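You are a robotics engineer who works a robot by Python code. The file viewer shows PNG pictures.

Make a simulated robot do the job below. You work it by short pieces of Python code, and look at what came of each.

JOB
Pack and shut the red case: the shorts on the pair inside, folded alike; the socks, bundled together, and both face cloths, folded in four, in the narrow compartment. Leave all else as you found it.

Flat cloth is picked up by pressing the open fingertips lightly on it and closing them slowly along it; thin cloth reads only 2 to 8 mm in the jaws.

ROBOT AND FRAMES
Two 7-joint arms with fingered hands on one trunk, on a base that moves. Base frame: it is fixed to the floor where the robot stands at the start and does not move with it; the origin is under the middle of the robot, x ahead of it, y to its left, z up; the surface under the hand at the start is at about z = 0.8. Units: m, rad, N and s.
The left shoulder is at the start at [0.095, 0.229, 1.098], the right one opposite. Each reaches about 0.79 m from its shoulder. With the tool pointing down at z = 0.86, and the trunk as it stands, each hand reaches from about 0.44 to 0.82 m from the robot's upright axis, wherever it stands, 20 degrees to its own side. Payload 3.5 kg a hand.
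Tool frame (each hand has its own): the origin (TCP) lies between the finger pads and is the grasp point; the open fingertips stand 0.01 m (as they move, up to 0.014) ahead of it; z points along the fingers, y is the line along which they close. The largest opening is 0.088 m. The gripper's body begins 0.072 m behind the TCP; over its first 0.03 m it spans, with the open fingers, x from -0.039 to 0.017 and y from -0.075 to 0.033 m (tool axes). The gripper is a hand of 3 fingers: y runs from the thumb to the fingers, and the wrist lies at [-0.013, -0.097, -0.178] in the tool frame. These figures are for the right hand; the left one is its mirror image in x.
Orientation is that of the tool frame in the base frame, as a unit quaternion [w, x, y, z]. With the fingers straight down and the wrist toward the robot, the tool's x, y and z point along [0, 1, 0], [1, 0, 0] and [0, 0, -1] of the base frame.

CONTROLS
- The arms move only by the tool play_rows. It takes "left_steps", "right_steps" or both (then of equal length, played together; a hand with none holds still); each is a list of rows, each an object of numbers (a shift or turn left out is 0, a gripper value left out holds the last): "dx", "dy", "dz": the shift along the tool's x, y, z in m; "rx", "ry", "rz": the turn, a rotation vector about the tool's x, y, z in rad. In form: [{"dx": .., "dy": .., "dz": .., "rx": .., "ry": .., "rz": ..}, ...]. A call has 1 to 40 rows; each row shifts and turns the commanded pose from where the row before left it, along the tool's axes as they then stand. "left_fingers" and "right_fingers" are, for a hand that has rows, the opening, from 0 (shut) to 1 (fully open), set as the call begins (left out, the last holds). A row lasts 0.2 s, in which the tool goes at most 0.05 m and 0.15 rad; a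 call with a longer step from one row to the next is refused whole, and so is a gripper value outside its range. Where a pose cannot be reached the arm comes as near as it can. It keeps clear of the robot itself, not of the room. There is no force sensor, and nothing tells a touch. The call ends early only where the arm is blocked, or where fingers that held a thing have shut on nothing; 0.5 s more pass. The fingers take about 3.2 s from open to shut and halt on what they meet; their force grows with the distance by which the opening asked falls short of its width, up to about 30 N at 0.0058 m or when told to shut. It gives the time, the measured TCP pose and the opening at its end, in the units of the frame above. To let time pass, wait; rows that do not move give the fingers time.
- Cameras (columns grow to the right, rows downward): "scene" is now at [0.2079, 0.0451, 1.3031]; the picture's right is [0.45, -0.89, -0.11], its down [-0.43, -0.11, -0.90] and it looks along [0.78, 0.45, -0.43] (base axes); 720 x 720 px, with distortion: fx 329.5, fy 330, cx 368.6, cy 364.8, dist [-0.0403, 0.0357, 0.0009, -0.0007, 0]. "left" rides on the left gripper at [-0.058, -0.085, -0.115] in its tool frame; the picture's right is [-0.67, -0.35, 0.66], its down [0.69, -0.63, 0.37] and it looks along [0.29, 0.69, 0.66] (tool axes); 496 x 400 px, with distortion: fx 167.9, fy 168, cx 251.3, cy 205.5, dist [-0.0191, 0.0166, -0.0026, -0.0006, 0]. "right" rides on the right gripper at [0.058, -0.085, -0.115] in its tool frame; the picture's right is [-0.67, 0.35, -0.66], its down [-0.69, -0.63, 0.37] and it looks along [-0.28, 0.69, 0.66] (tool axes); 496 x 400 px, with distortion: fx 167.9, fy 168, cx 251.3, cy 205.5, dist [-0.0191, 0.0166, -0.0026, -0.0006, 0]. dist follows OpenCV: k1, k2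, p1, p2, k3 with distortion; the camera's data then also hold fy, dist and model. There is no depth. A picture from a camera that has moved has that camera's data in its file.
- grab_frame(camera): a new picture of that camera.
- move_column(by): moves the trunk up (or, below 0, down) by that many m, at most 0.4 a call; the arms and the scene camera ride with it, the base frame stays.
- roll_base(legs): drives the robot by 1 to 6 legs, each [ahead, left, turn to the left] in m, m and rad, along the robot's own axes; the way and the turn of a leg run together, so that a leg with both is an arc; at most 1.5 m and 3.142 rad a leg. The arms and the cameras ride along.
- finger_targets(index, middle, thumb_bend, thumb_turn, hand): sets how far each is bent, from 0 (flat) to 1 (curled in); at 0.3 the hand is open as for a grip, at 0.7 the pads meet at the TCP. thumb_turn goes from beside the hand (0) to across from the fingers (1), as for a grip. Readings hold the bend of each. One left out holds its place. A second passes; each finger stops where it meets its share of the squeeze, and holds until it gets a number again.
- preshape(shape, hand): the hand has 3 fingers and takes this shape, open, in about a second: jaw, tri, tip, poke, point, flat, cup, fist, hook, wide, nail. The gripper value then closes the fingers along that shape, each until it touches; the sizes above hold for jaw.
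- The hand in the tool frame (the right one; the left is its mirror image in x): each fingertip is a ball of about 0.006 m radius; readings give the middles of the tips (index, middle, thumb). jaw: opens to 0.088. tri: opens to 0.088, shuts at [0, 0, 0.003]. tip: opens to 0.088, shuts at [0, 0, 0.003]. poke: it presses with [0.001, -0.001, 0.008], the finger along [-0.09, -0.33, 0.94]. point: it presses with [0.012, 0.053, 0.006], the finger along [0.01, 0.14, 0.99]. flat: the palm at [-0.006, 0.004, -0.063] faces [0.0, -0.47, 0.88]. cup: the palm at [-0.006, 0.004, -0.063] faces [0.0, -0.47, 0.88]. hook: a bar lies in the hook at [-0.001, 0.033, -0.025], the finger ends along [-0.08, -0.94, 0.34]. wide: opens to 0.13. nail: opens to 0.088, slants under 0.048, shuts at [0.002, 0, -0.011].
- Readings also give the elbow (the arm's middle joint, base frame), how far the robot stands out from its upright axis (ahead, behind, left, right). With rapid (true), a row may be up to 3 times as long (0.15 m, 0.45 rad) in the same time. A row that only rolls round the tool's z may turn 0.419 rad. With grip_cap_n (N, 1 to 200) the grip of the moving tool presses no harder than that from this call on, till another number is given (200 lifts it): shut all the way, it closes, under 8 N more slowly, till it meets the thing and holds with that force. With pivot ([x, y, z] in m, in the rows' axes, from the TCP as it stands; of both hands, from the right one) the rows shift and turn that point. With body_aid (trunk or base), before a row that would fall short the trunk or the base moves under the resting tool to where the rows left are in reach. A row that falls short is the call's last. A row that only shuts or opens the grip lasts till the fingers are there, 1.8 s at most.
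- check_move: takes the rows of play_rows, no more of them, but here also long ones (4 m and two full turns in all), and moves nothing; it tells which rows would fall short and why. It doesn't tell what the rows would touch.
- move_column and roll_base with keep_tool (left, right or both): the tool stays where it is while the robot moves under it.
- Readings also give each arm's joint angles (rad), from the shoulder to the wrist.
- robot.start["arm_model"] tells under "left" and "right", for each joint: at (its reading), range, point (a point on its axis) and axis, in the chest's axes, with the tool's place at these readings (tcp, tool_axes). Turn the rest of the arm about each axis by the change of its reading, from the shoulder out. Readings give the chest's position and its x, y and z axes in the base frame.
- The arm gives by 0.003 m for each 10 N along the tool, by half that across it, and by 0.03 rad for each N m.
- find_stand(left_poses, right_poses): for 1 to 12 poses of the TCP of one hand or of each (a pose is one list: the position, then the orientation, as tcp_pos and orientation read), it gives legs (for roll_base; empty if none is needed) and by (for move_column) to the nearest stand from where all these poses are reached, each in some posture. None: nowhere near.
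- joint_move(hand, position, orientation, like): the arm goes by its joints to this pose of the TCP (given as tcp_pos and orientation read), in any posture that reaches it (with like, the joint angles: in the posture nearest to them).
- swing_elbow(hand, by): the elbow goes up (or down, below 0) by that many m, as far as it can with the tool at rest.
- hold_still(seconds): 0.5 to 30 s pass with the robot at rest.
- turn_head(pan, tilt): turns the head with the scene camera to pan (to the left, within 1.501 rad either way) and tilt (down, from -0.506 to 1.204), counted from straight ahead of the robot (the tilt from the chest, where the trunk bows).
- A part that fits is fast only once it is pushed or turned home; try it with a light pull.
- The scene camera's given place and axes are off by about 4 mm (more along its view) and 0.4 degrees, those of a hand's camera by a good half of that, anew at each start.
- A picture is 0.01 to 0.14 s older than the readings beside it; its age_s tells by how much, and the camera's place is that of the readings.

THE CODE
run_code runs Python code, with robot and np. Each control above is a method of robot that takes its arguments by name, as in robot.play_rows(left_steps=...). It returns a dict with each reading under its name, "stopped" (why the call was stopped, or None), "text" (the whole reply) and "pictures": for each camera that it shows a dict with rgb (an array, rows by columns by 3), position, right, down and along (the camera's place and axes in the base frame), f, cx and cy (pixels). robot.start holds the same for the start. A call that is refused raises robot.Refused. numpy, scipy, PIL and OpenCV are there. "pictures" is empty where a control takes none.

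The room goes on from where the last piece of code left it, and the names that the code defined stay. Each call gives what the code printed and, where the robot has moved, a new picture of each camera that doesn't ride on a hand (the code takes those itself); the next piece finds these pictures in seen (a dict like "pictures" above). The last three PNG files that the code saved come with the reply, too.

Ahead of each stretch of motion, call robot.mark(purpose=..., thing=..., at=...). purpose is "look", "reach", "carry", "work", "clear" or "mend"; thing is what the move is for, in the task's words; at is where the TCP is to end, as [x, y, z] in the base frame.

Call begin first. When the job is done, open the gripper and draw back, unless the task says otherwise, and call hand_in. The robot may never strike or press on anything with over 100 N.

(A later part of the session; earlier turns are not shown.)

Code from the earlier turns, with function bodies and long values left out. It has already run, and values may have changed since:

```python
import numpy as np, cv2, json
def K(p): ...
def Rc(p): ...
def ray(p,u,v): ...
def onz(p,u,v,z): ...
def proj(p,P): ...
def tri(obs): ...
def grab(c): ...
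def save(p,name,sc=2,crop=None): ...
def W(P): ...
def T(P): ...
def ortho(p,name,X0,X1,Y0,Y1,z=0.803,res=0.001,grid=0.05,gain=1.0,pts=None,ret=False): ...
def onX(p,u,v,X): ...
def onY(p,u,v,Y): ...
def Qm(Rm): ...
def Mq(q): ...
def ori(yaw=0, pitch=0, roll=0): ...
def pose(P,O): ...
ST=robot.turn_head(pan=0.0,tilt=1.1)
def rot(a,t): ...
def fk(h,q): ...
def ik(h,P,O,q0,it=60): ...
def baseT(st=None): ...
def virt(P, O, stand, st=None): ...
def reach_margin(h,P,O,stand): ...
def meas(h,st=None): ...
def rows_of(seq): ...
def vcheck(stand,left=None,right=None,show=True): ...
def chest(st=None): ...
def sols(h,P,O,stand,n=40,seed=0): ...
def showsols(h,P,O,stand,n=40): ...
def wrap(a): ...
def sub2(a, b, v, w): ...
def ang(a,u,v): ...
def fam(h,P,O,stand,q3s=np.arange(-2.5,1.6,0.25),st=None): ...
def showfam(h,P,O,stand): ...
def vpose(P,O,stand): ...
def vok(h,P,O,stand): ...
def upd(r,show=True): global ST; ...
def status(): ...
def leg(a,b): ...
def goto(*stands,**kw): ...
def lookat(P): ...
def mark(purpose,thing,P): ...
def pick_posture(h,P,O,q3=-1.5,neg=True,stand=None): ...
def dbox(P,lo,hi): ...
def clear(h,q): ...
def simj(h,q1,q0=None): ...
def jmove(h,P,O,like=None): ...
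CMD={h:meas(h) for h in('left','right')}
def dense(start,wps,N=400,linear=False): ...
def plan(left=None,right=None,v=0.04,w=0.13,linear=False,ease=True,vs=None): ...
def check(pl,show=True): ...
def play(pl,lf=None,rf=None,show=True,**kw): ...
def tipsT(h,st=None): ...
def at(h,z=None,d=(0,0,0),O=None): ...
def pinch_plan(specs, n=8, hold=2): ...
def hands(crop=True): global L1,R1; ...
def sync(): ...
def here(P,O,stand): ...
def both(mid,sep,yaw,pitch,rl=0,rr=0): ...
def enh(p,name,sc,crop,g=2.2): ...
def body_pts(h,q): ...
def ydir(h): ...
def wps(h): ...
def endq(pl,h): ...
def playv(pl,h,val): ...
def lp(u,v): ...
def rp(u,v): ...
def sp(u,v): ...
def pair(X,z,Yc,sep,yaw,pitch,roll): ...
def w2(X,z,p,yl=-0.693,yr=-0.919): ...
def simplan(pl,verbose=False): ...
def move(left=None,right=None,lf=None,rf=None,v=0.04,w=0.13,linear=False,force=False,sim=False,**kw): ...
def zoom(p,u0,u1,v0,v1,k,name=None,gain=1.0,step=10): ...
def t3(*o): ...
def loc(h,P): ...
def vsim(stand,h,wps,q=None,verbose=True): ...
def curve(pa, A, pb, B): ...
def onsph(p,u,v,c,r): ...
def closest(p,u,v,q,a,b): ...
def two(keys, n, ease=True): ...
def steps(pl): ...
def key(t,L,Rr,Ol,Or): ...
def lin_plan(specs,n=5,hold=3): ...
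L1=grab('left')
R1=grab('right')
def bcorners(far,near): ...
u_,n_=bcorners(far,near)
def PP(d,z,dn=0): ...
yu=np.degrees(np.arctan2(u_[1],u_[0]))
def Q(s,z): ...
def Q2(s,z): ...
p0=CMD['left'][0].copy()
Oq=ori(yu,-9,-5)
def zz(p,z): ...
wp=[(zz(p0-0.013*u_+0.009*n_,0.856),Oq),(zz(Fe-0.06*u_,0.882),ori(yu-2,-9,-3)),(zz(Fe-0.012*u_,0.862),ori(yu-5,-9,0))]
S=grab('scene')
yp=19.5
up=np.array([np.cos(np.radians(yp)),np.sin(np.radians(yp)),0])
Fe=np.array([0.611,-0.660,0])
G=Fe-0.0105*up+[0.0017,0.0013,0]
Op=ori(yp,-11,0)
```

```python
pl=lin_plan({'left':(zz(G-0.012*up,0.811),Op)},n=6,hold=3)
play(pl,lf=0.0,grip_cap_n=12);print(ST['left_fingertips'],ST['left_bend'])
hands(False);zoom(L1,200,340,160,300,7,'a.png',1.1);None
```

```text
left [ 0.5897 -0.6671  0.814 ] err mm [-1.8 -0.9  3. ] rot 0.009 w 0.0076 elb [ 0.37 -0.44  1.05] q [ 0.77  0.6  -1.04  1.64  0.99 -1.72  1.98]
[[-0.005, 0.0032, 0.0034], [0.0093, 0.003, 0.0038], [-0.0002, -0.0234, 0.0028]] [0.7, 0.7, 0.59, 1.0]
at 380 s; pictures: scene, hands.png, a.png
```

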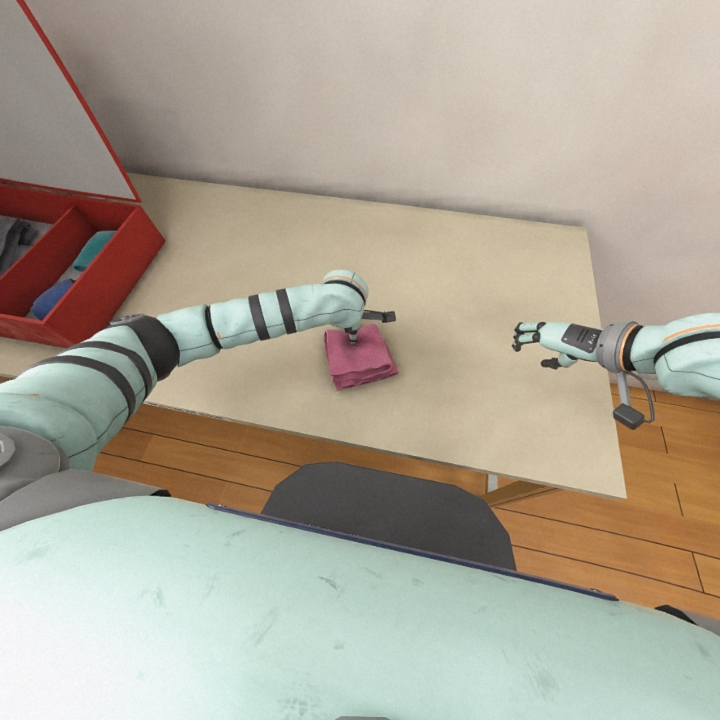

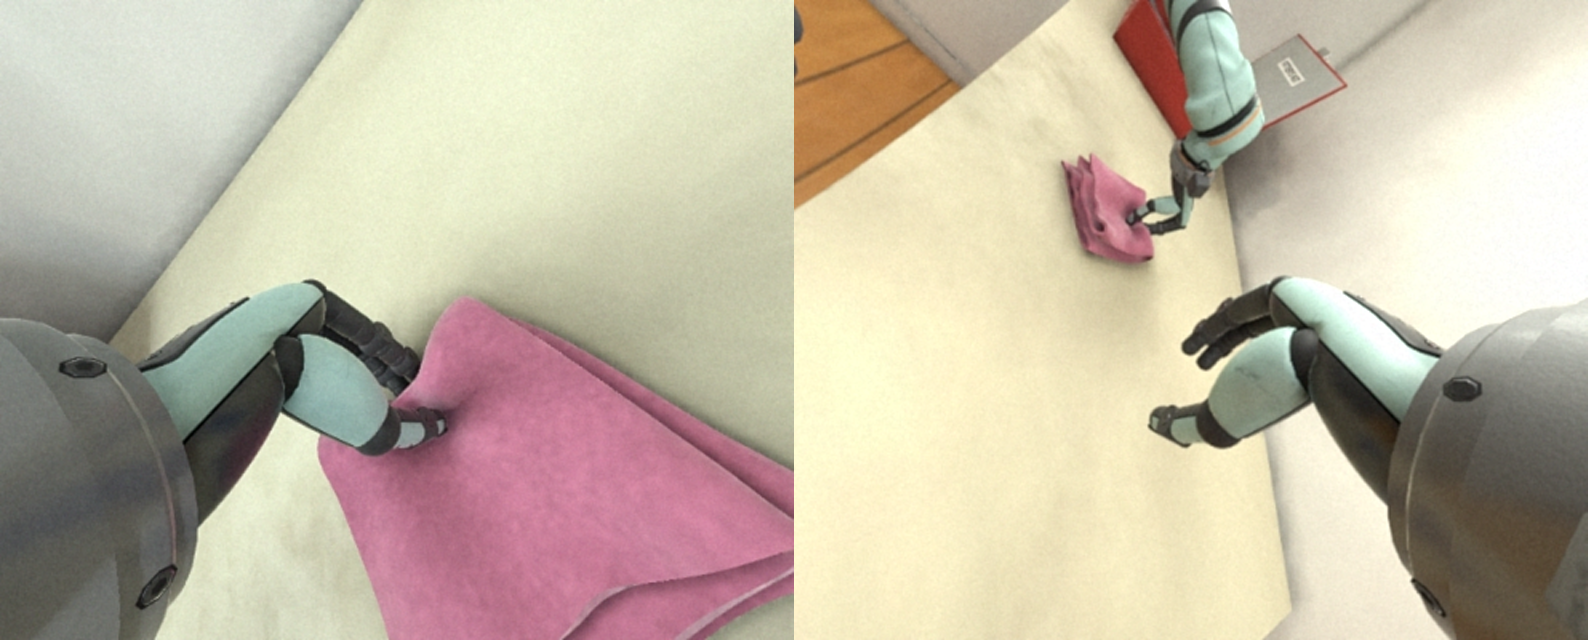

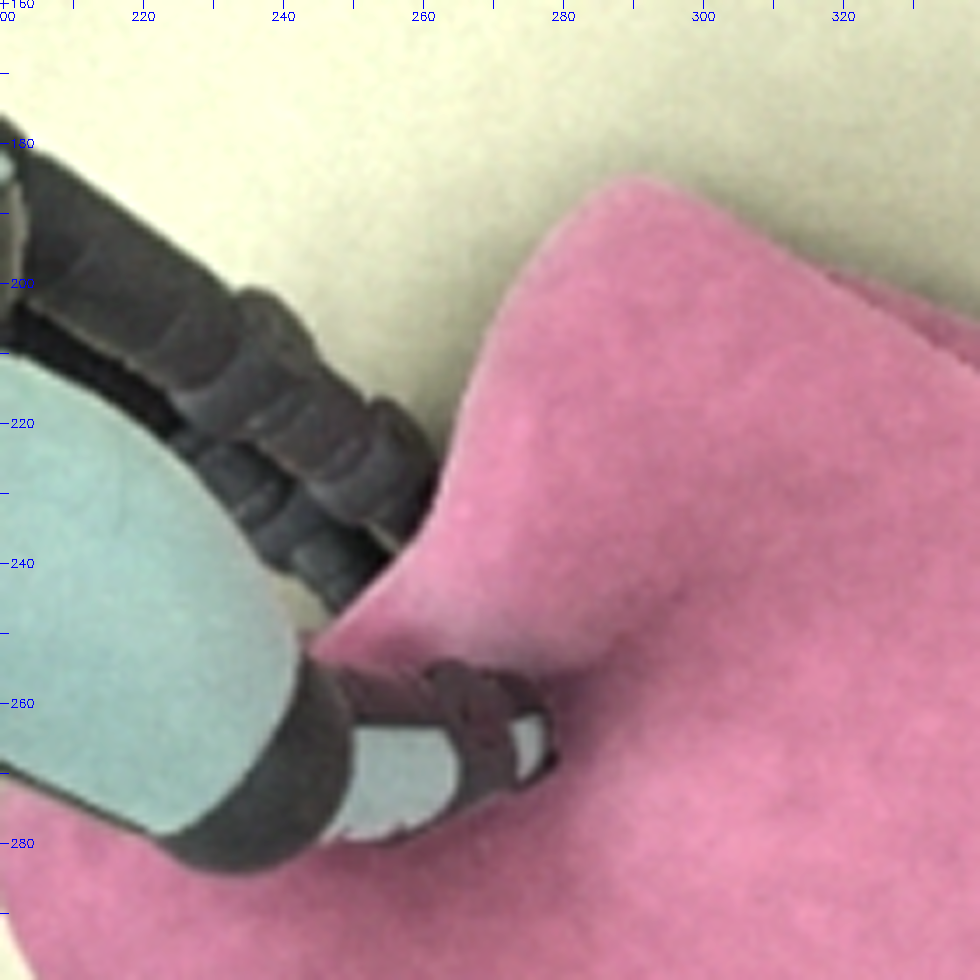

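```python
p0=CMD['left'][0].copy()
seq=[CMD['left']]+[(zz(p0+0.003*a*up,z),Op) for a,z in zip([0.5,1,1,1,1],[0.8115,0.812,0.813,0.816,0.822])]
mark('carry','pink face cloth',[0.755,0,0.86])
play({'left':seq},lf=0.0,grip_cap_n=20);print(ST['left_fingertips'],ST['left_bend'])
hands(False);zoom(L1,200,340,160,300,7,'a.png',1.1);zoom(R1,160,270,85,185,10,'b.png',1.1);None
```

```text
left [ 0.5928 -0.6665  0.8228] err mm [-1.5 -1.3  0.8] rot 0.008 w 0.0 elb [ 0.37 -0.44  1.05] q [ 0.78  0.61 -1.03  1.66  1.01 -1.75  1.98]
[[-0.0058, -0.0013, 0.0037], [0.0104, -0.0004, 0.0032], [0.0003, -0.0189, 0.003]] [0.71, 0.72, 0.6, 1.0]
at 381 s; pictures: scene, hands.png, a.png, b.png
```

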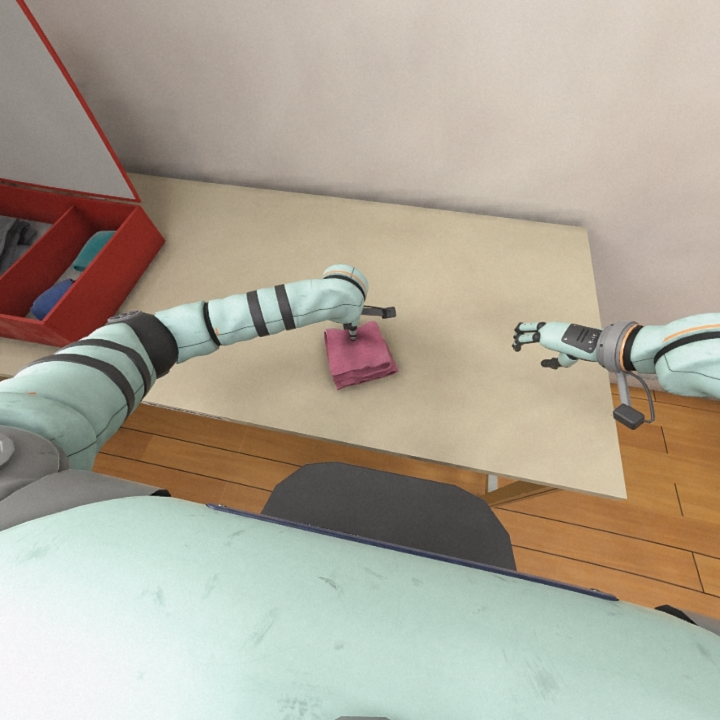

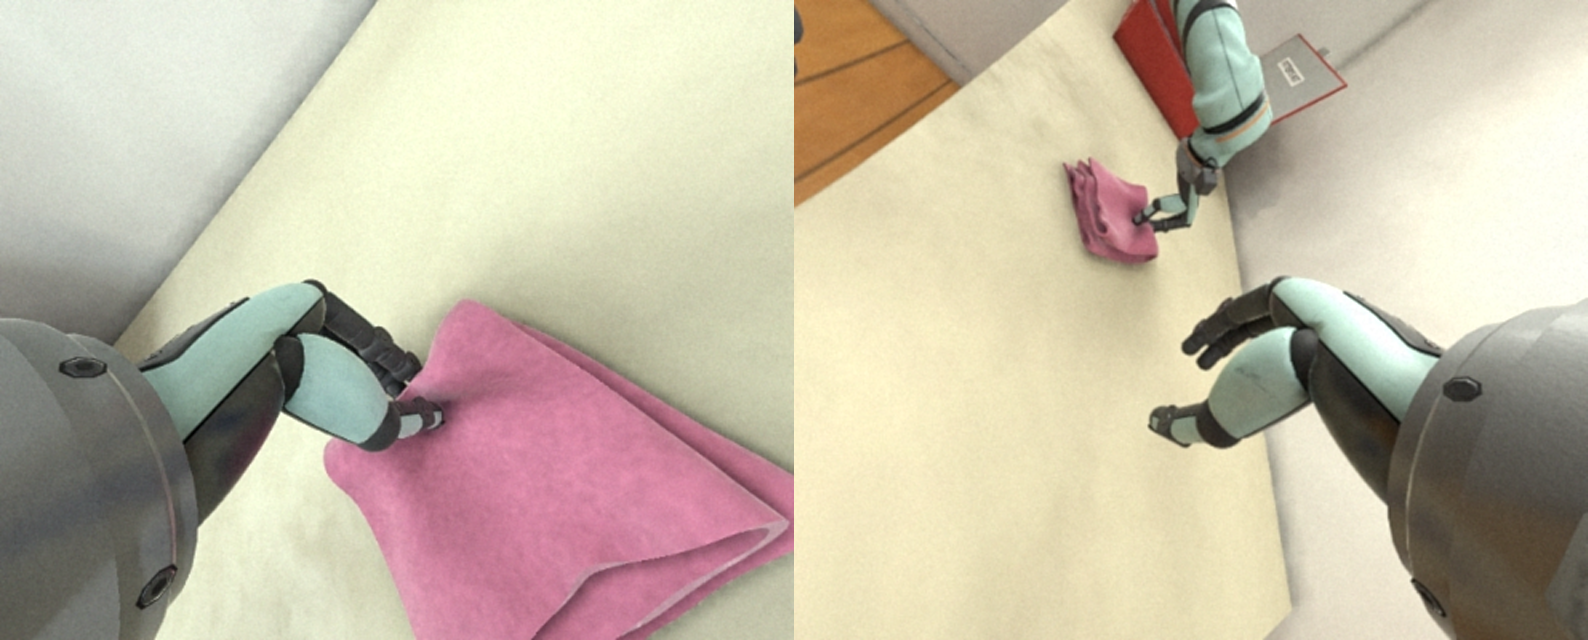

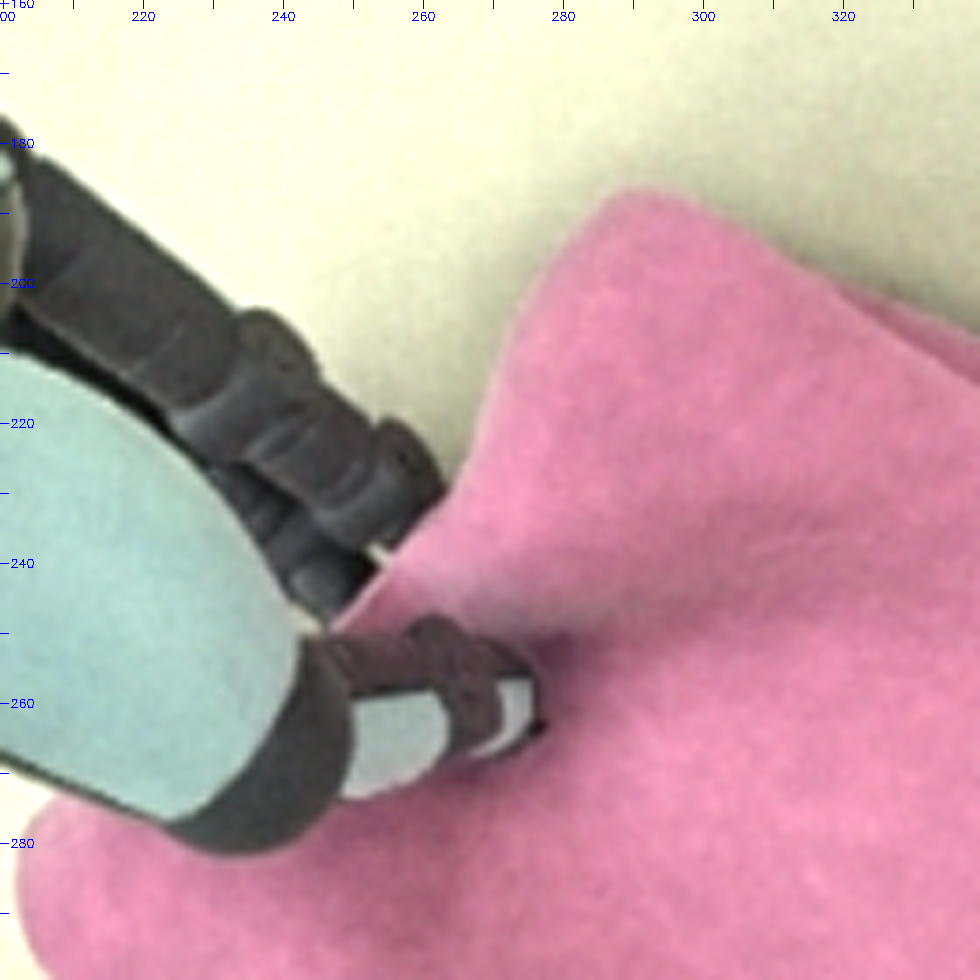

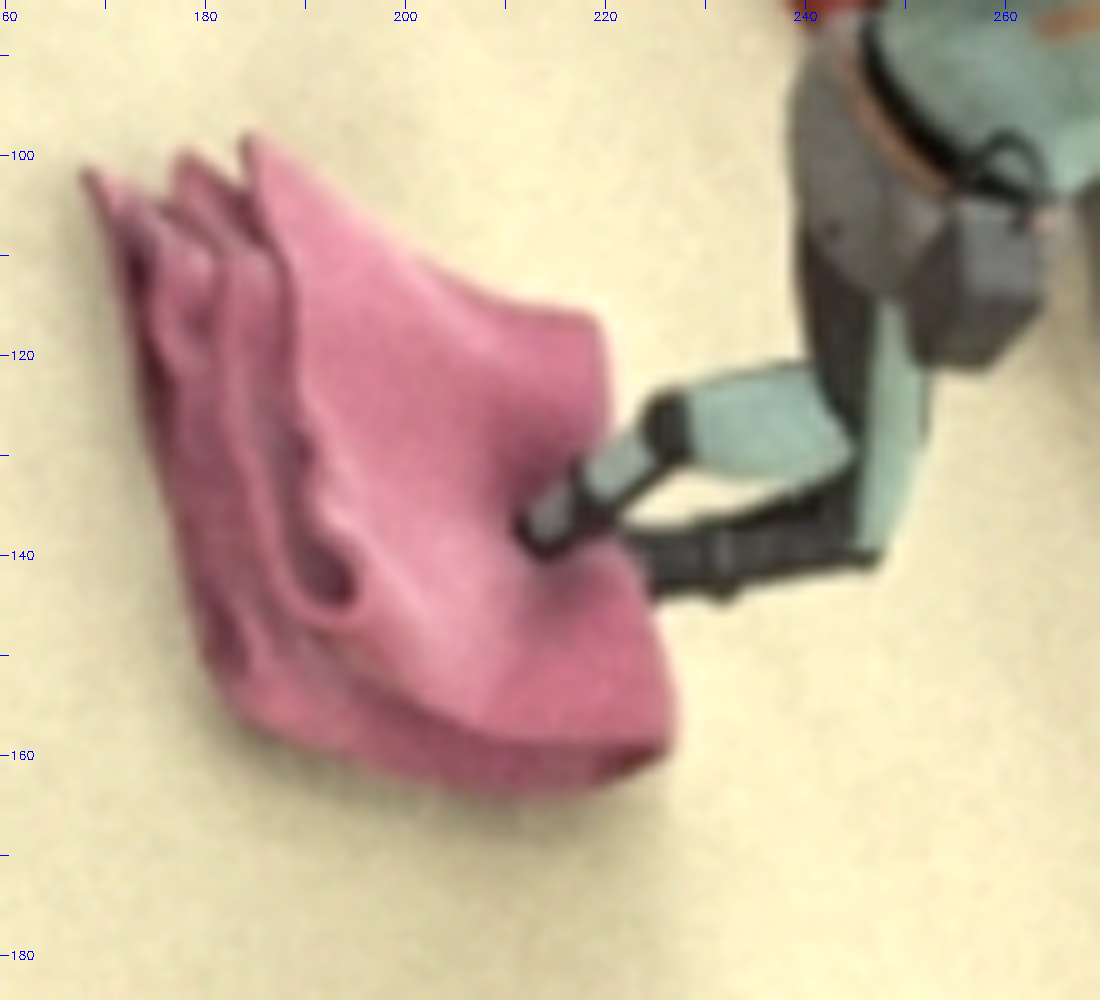

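```python
st=(0.118,-0.32,0.0)
P,O=here([0.61,0,1.05],ori(0,-5,0),st)
move([([0.588,-0.668,0.86],Op),([0.57,-0.662,0.925],ori(18,-8,0)),([0.585,-0.59,1.01],ori(9,-6,0)),(P,O)],None,v=0.03,w=0.1,sim=True)
print(ST['left_fingertips'],ST['left_bend'])
hands(False);S=grab('scene')
```

```text
left rows 13 clear {'lid': 0.388, 'case': 0.301, 'wall': 0.416, 'tab': 0.128} err 0.0001 q4max 2.09 q [ 0.71  1.21 -0.45  1.92  1.56 -1.67  1.21]
left [ 0.613  -0.4776  1.0513] err mm [-0.8 -0.8  1.3] rot 0.007 w 0.0 elb [ 0.31 -0.3   1.17] q [ 0.72  1.23 -0.46  1.94  1.57 -1.69  1.24]
[[-0.0071, -0.0001, 0.0031], [0.0097, -0.0019, 0.004], [-0.003, -0.0185, 0.0036]] [0.71, 0.71, 0.6, 0.99]
at 385 s; pictures: scene, hands.png
```

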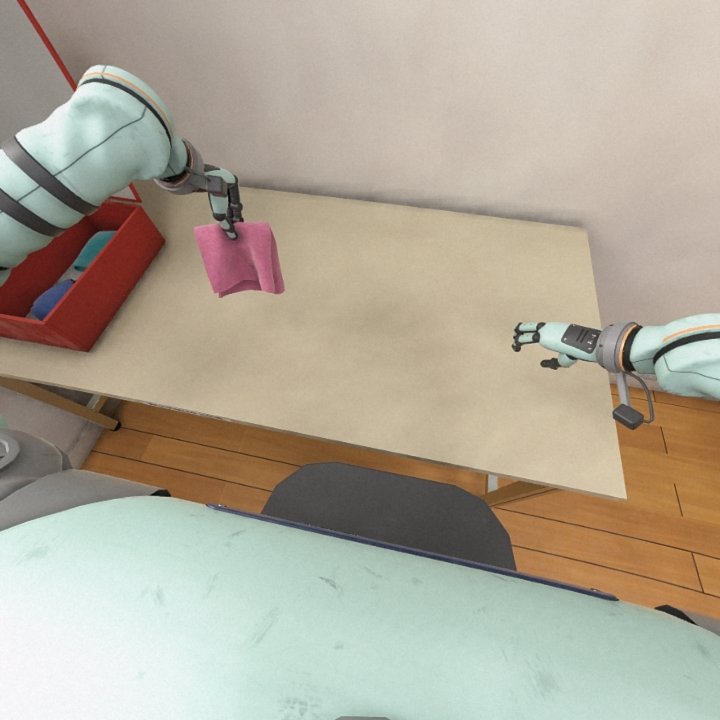

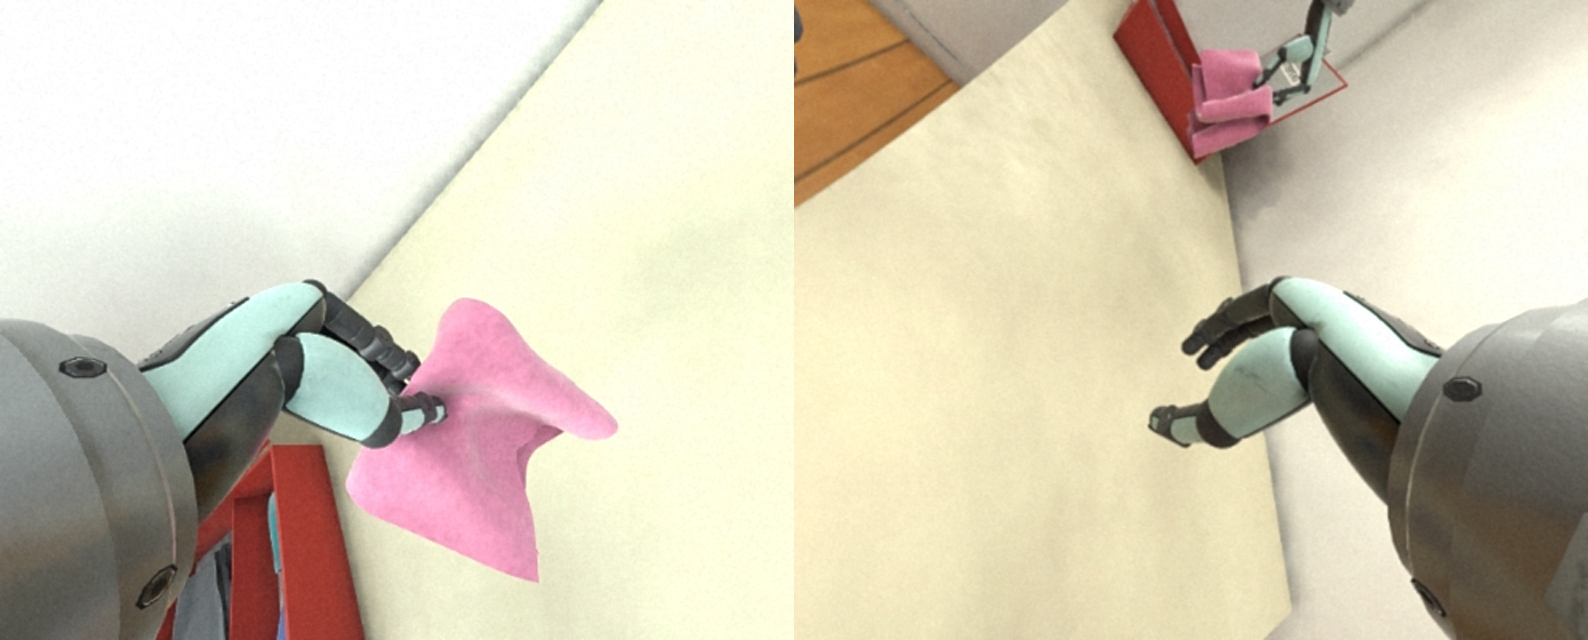

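```python
print(vsim((0.118,-0.32,0),'left',[([0.61,0,1.05],ori(0,-5,0)),([0.68,0,0.95],ori(0,-5,0)),([0.755,0,0.86],ori(0,5,0))]))
goto(st);sync();lookat([0.68,0.0,0.85]);sync();status()
print(ST['left_fingertips'],ST['left_bend'])
S=grab('scene');L1=grab('left');zoom(S,290,430,240,410,6,'a.png',1.5);save(L1,'b.png',2)
```

```text
[ 0.614 -0.477  1.05 ] e 0.0 [ 0.71  1.21 -0.45  1.92  1.55 -1.67  1.21] {'lid': 0.185, 'case': 0.156, 'wall': 0.265, 'tab': 0.319}
[ 0.684 -0.477  0.95 ] e 0.0001 [ 0.73  0.94 -0.54  1.54  1.26 -1.44  0.95] {'lid': 0.099, 'case': 0.087, 'wall': 0.314, 'tab': 0.234}
[ 0.759 -0.476  0.86 ] e 0.0002 [ 0.77  0.69 -0.6   1.07  0.92 -0.91  0.64] {'lid': 0.023, 'case': 0.008, 'wall': 0.288, 'tab': 0.132}
[ 0.7684  0.6948 -0.5976  1.0671  0.9198 -0.912   0.6382]
t 388.4 base [ 0.119 -0.324 -0.034] trunk [-0.306, 0.148]
left [ 0.6129 -0.0086  1.0519] w 0.0 elbow [0.31 0.17 1.17] q [ 0.72  1.23 -0.45  1.94  1.57 -1.68  1.23]
right [ 0.5151 -0.5198  0.9571] w 0.0364 elbow [ 0.27 -0.84  1.2 ] q [ 0.73  1.4  -1.03  2.24  1.21 -0.55  0.1 ]
t 389.7 base [ 0.119 -0.324 -0.034] trunk [-0.306, 0.148]
left [ 0.613  -0.0068  1.0512] w 0.0 elbow [0.31 0.17 1.17] q [ 0.72  1.23 -0.45  1.94  1.57 -1.68  1.23]
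right [ 0.5152 -0.5181  0.9575] w 0.0364 elbow [ 0.27 -0.84  1.2 ] q [ 0.73  1.4  -1.03  2.24  1.21 -0.55  0.1 ]
[[-0.0071, -0.0001, 0.0031], [0.0097, -0.0019, 0.004], [-0.003, -0.0185, 0.0036]] [0.71, 0.71, 0.6, 0.99]
at 390 s; pictures: scene, a.png, b.png
```

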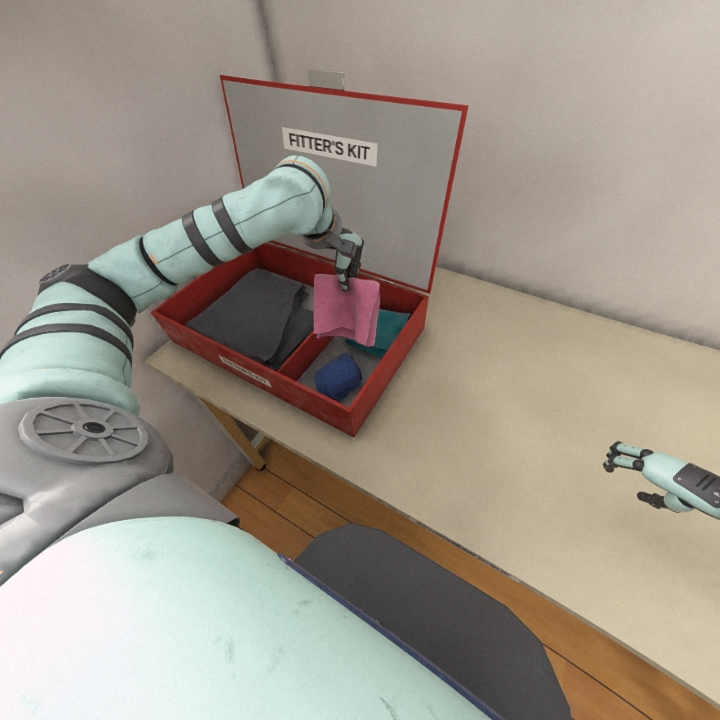

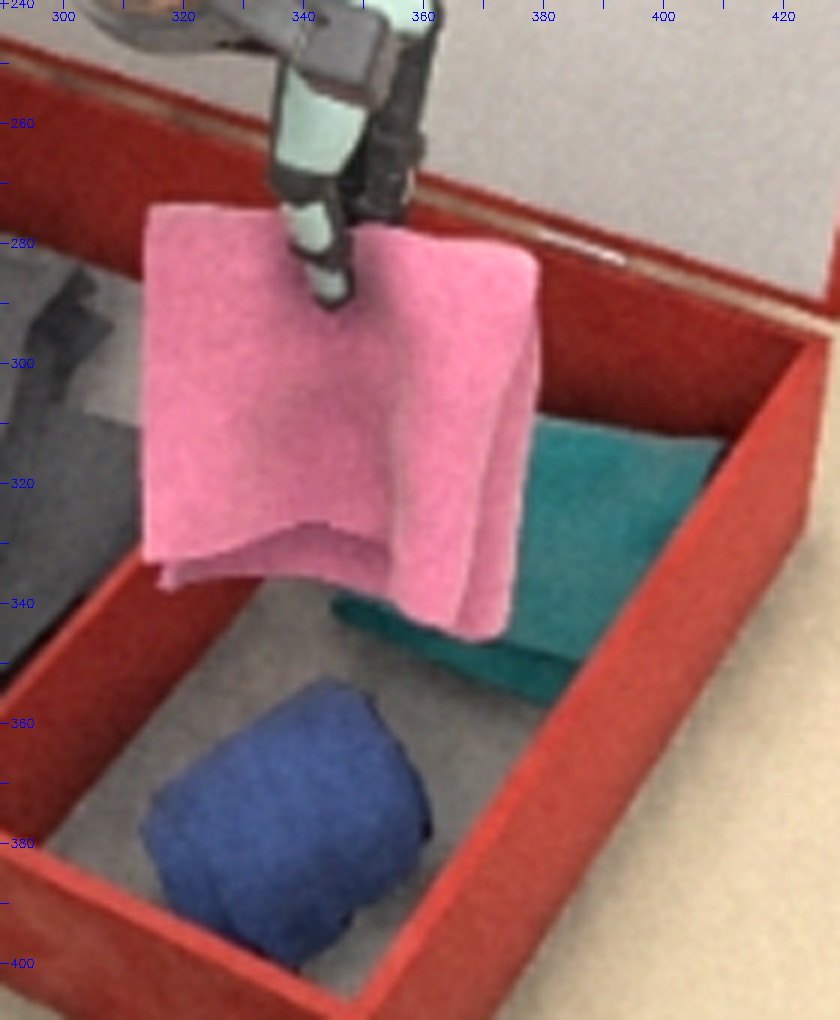

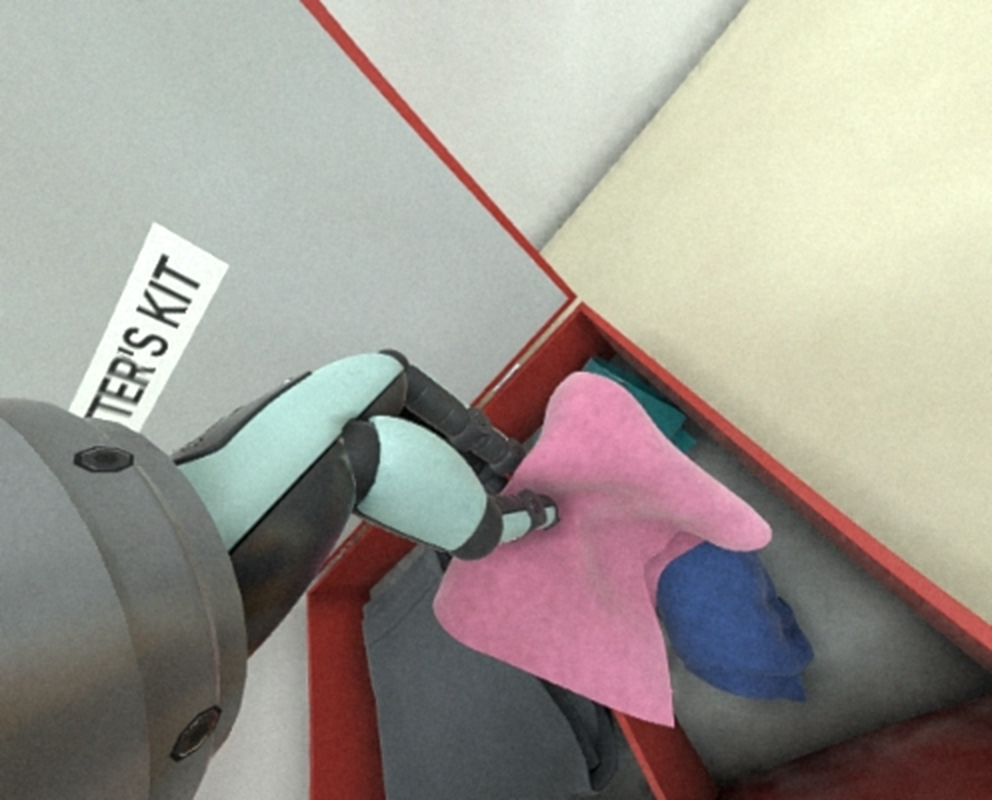

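```python
for nm,a,b in [('left bottom',(313.5,333),(336,363)),('right bottom',(363,343.5),(386,268)),('fold left',(314,274),(217,302)),('fold right',(379,284),(288,187))]:
    print(nm);loc('left',t3((S,*a),(L1,*b)))
print('rim back right inner',T(onz(L1,290,158,0.909)).round(3),T(onz(S,422,297,0.909)).round(3))
for z in (0.93,0.945,0.96): print(z,T(onz(S,316,338,z)).round(3),T(onz(S,372,346,z)).round(3))
R1=grab('right');save(R1,'b.png',2)
```

```text
left bottom
[0.5118 0.0142 0.9999] [0.0013, 0.0013]
   across 0.02 along y -0.101 dz -0.051
right bottom
[ 0.5462 -0.0654  0.9799] [0.0015, 0.0015]
   across -0.059 along y -0.066 dz -0.071
fold left
[0.586  0.0533 1.0643] [0.0023, 0.0023]
   across 0.06 along y -0.027 dz 0.013
fold right
[ 0.6264 -0.0566  1.0549] [0.0011, 0.0011]
   across -0.05 along y 0.014 dz 0.004
rim back right inner [ 0.782 -0.087  0.909] [ 0.794 -0.082  0.909]
0.93 [0.551 0.051 0.93 ] [ 0.587 -0.062  0.93 ]
0.945 [0.541 0.041 0.945] [ 0.576 -0.069  0.945]
0.96 [0.531 0.031 0.96 ] [ 0.564 -0.075  0.96 ]
at 390 s; pictures: b.png
```

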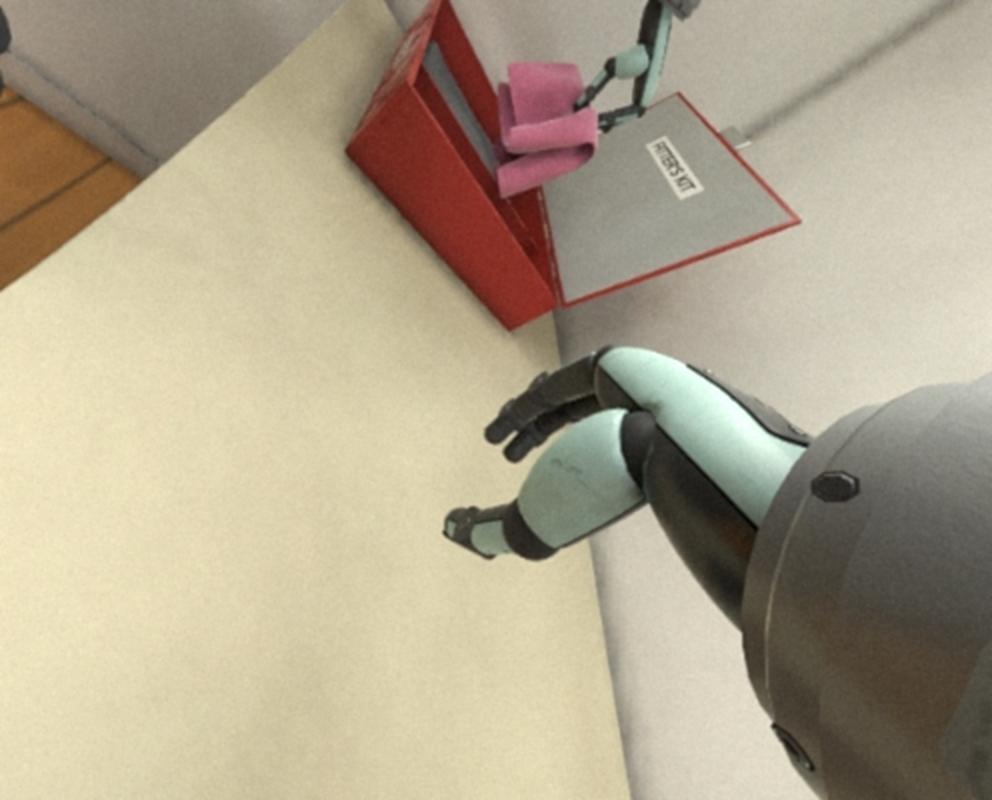

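```python
mark('carry','pink face cloth',[0.753,-0.012,0.862])
wp=[([0.66,-0.011,1.0],ori(-15,-5,0)),([0.70,-0.012,0.942],ori(-18,-4,0)),([0.734,-0.012,0.896],ori(-18,0,0)),([0.753,-0.012,0.863],ori(-18,5,0))]
move(wp,None,v=0.022,w=0.09,sim=True)
print(ST['left_fingertips'])
S=grab('scene');L1=grab('left');zoom(S,290,440,250,410,7,'a.png',1.6);enh(L1,'b.png',3,(130,130,496,400),1.3)
```

```text
left rows 12 clear {'lid': 0.019, 'case': 0.011, 'wall': 0.274, 'tab': 0.135} err 0.0002 q4max 1.88 q [ 0.75  0.68 -0.47  1.    1.24 -0.91  0.04]
left [ 0.7527 -0.0121  0.863 ] err mm [-0.3 -0.1  0. ] rot 0.007 w 0.0 elb [0.37 0.07 1.07] q [ 0.75  0.69 -0.49  1.03  1.25 -0.92  0.06]
[[-0.006, 0.0013, 0.0032], [0.0097, -0.0019, 0.004], [-0.0053, -0.0167, 0.0032]]
at 393 s; pictures: scene, a.png, b.png
```

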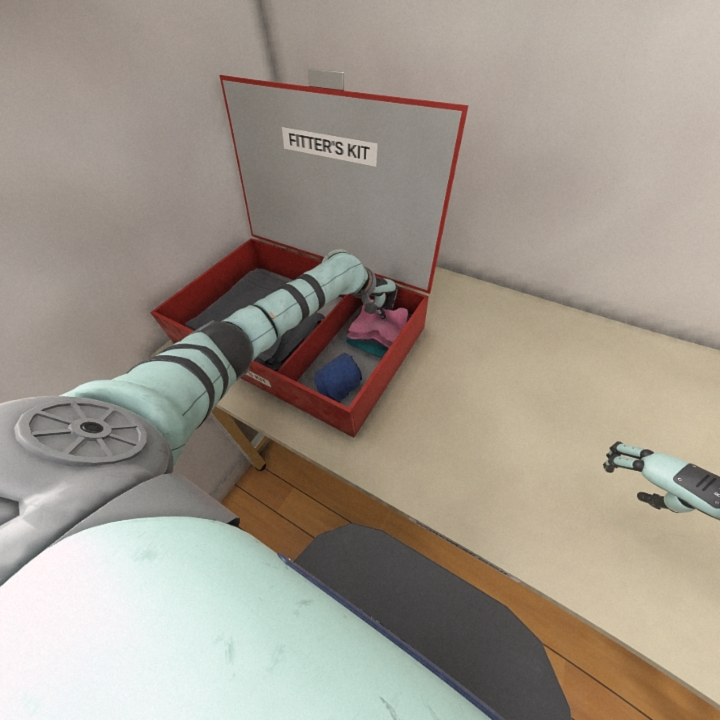

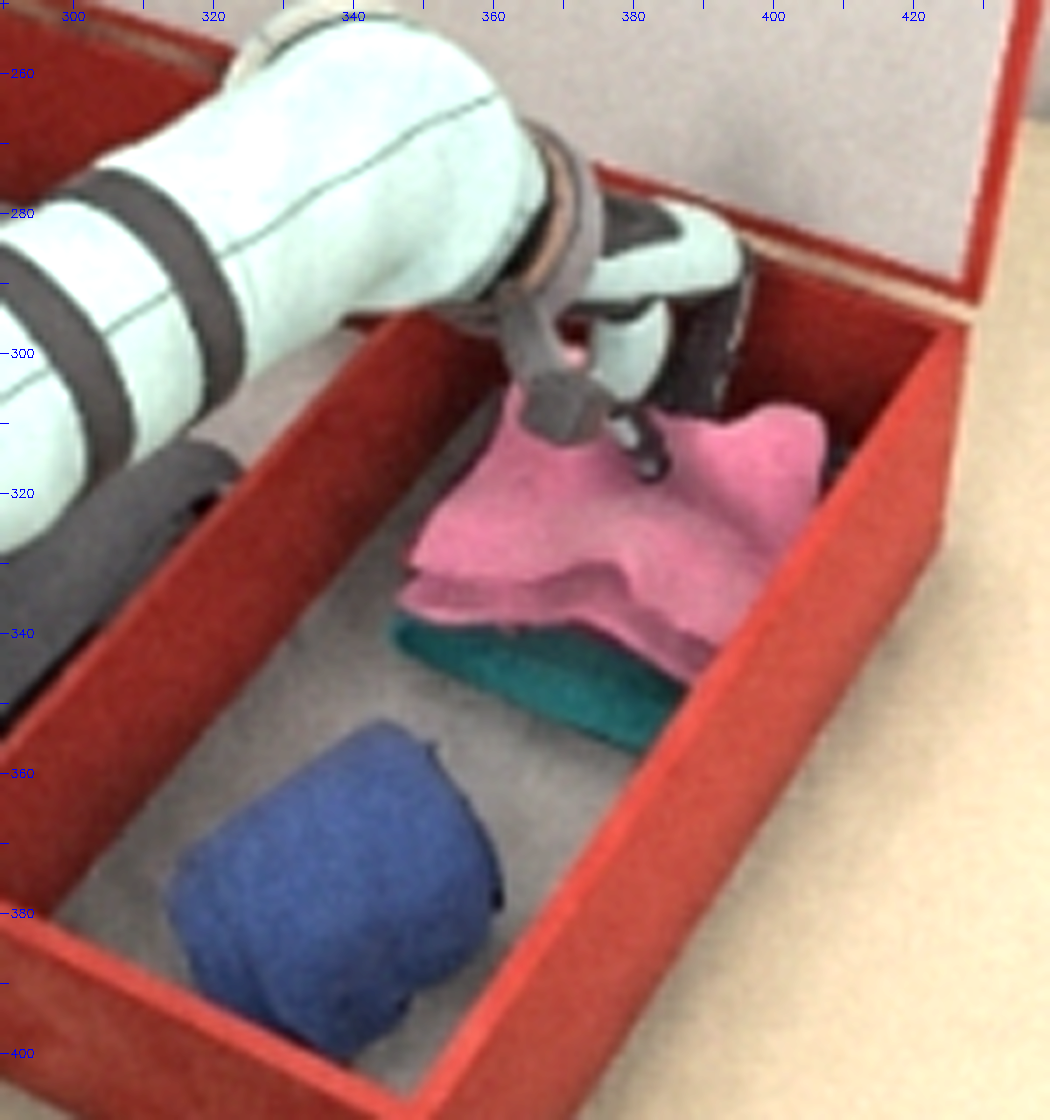

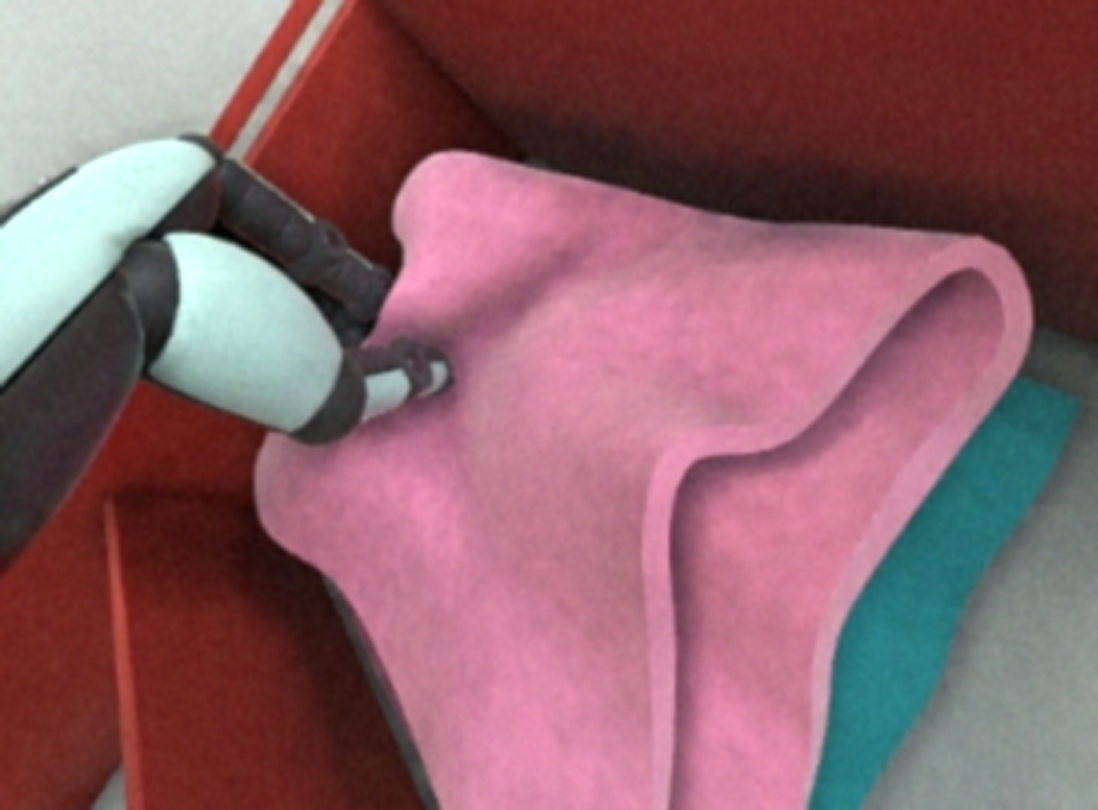

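```python
mark('clear','pink face cloth',[0.70,-0.01,1.0])
pl=lin_plan({'left':([0.750,-0.011,0.862],CMD['left'][1])},n=4,hold=2)
play(pl,lf=0.028,grip_cap_n=200)
print(ST['left_fingertips'])
S=grab('scene');L1=grab('left');zoom(S,320,440,270,380,8,'a.png',1.6);enh(L1,'b.png',3,(130,130,496,400),1.3)
```

```text
left [ 0.7503 -0.0107  0.862 ] err mm [0.3 0.3 0. ] rot 0.004 w 0.0182 elb [0.36 0.07 1.07] q [ 0.74  0.7  -0.48  1.05  1.24 -0.92  0.07]
[[-0.0053, 0.0168, 0.0028], [0.0091, 0.014, 0.0027], [-0.0011, -0.0131, 0.0019]]
at 395 s; pictures: scene, a.png, b.png
```

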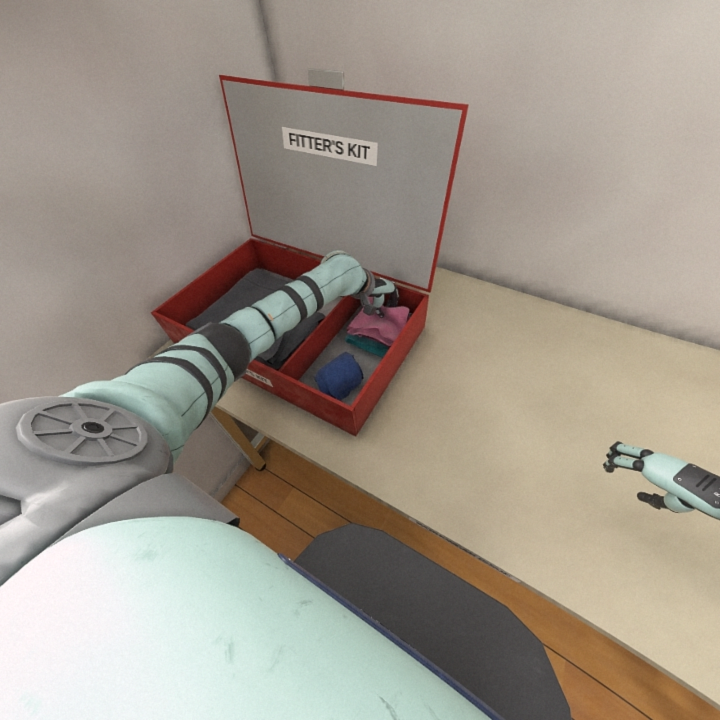

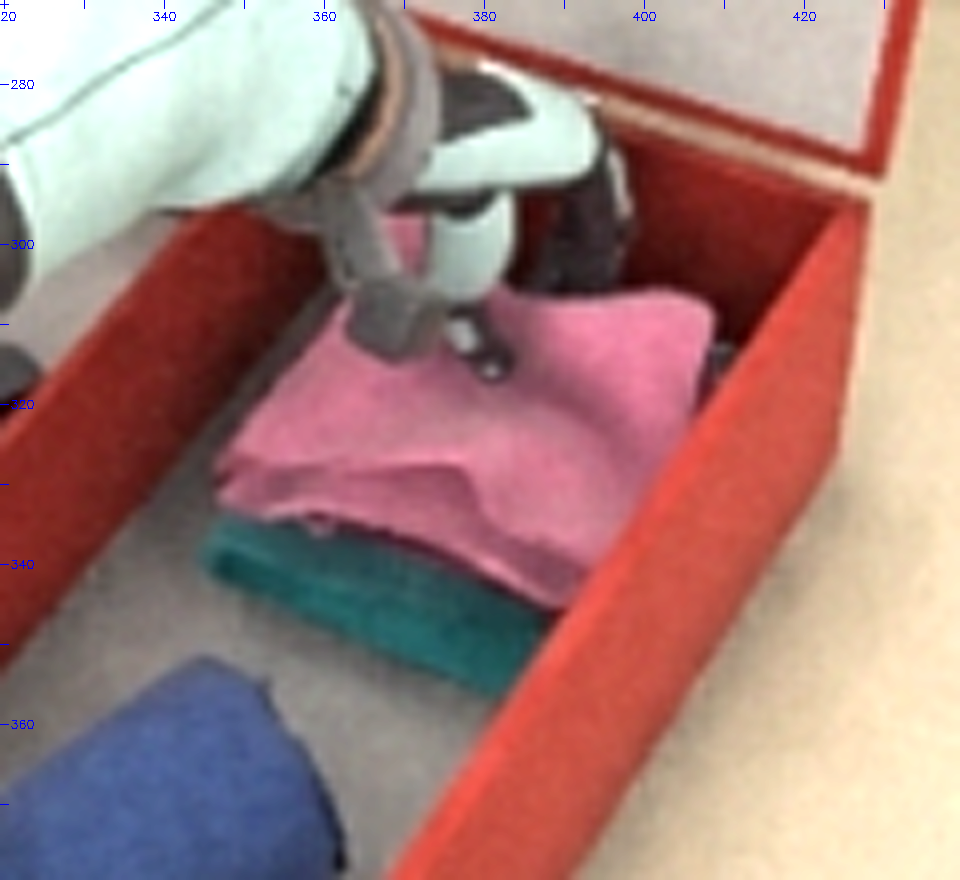

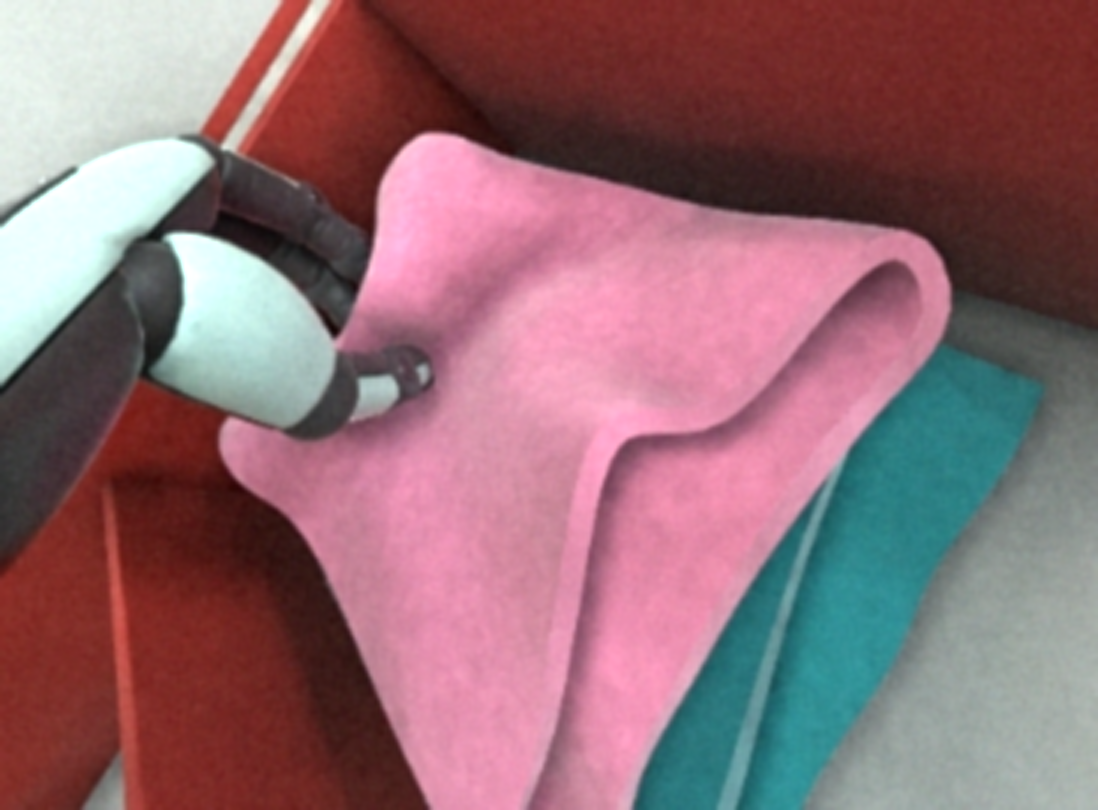

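```python
wp=[([0.744,-0.009,0.866],ori(-18,5,0)),([0.744,-0.009,0.895],ori(-18,4,0)),([0.735,-0.009,0.94],ori(-16,3,0)),([0.68,-0.02,1.0],ori(-10,0,0))]
pl=plan(wp,None,v=0.022,w=0.1);print(simplan(pl,True),check(pl))
play({'left':[pl['left'][0],(np.array([0.745,-0.0093,0.863]),ori(-18,5,0))]+pl['left'][1:]})
print(ST['left_fingertips'])
S=grab('scene');L1=grab('left');zoom(S,290,440,260,410,7,'a.png',1.6);enh(L1,'b.png',4,(200,170,450,400),1.3);ortho(L1,'o2.png',0.42,0.85,-0.15,0.2,z=0.85,res=0.0005,gain=1.3)
```

```text
left rows 9 clear {'lid': 0.027, 'case': 0.015, 'wall': 0.291, 'tab': 0.142} err 0.0001 q4max 1.66 q [ 0.72  0.99 -0.45  1.66  1.34 -1.44  0.8 ]
['every row is in reach']
True True
left [ 0.6801 -0.0198  0.9997] err mm [ 0.1  0.2 -0.3] rot 0.005 w 0.0178 elb [0.33 0.14 1.12] q [ 0.71  1.   -0.45  1.67  1.34 -1.44  0.82]
[[-0.0053, 0.0168, 0.0028], [0.0091, 0.014, 0.0027], [0.0, -0.0142, 0.0033]]
at 398 s; pictures: scene, a.png, b.png, o2.png
```

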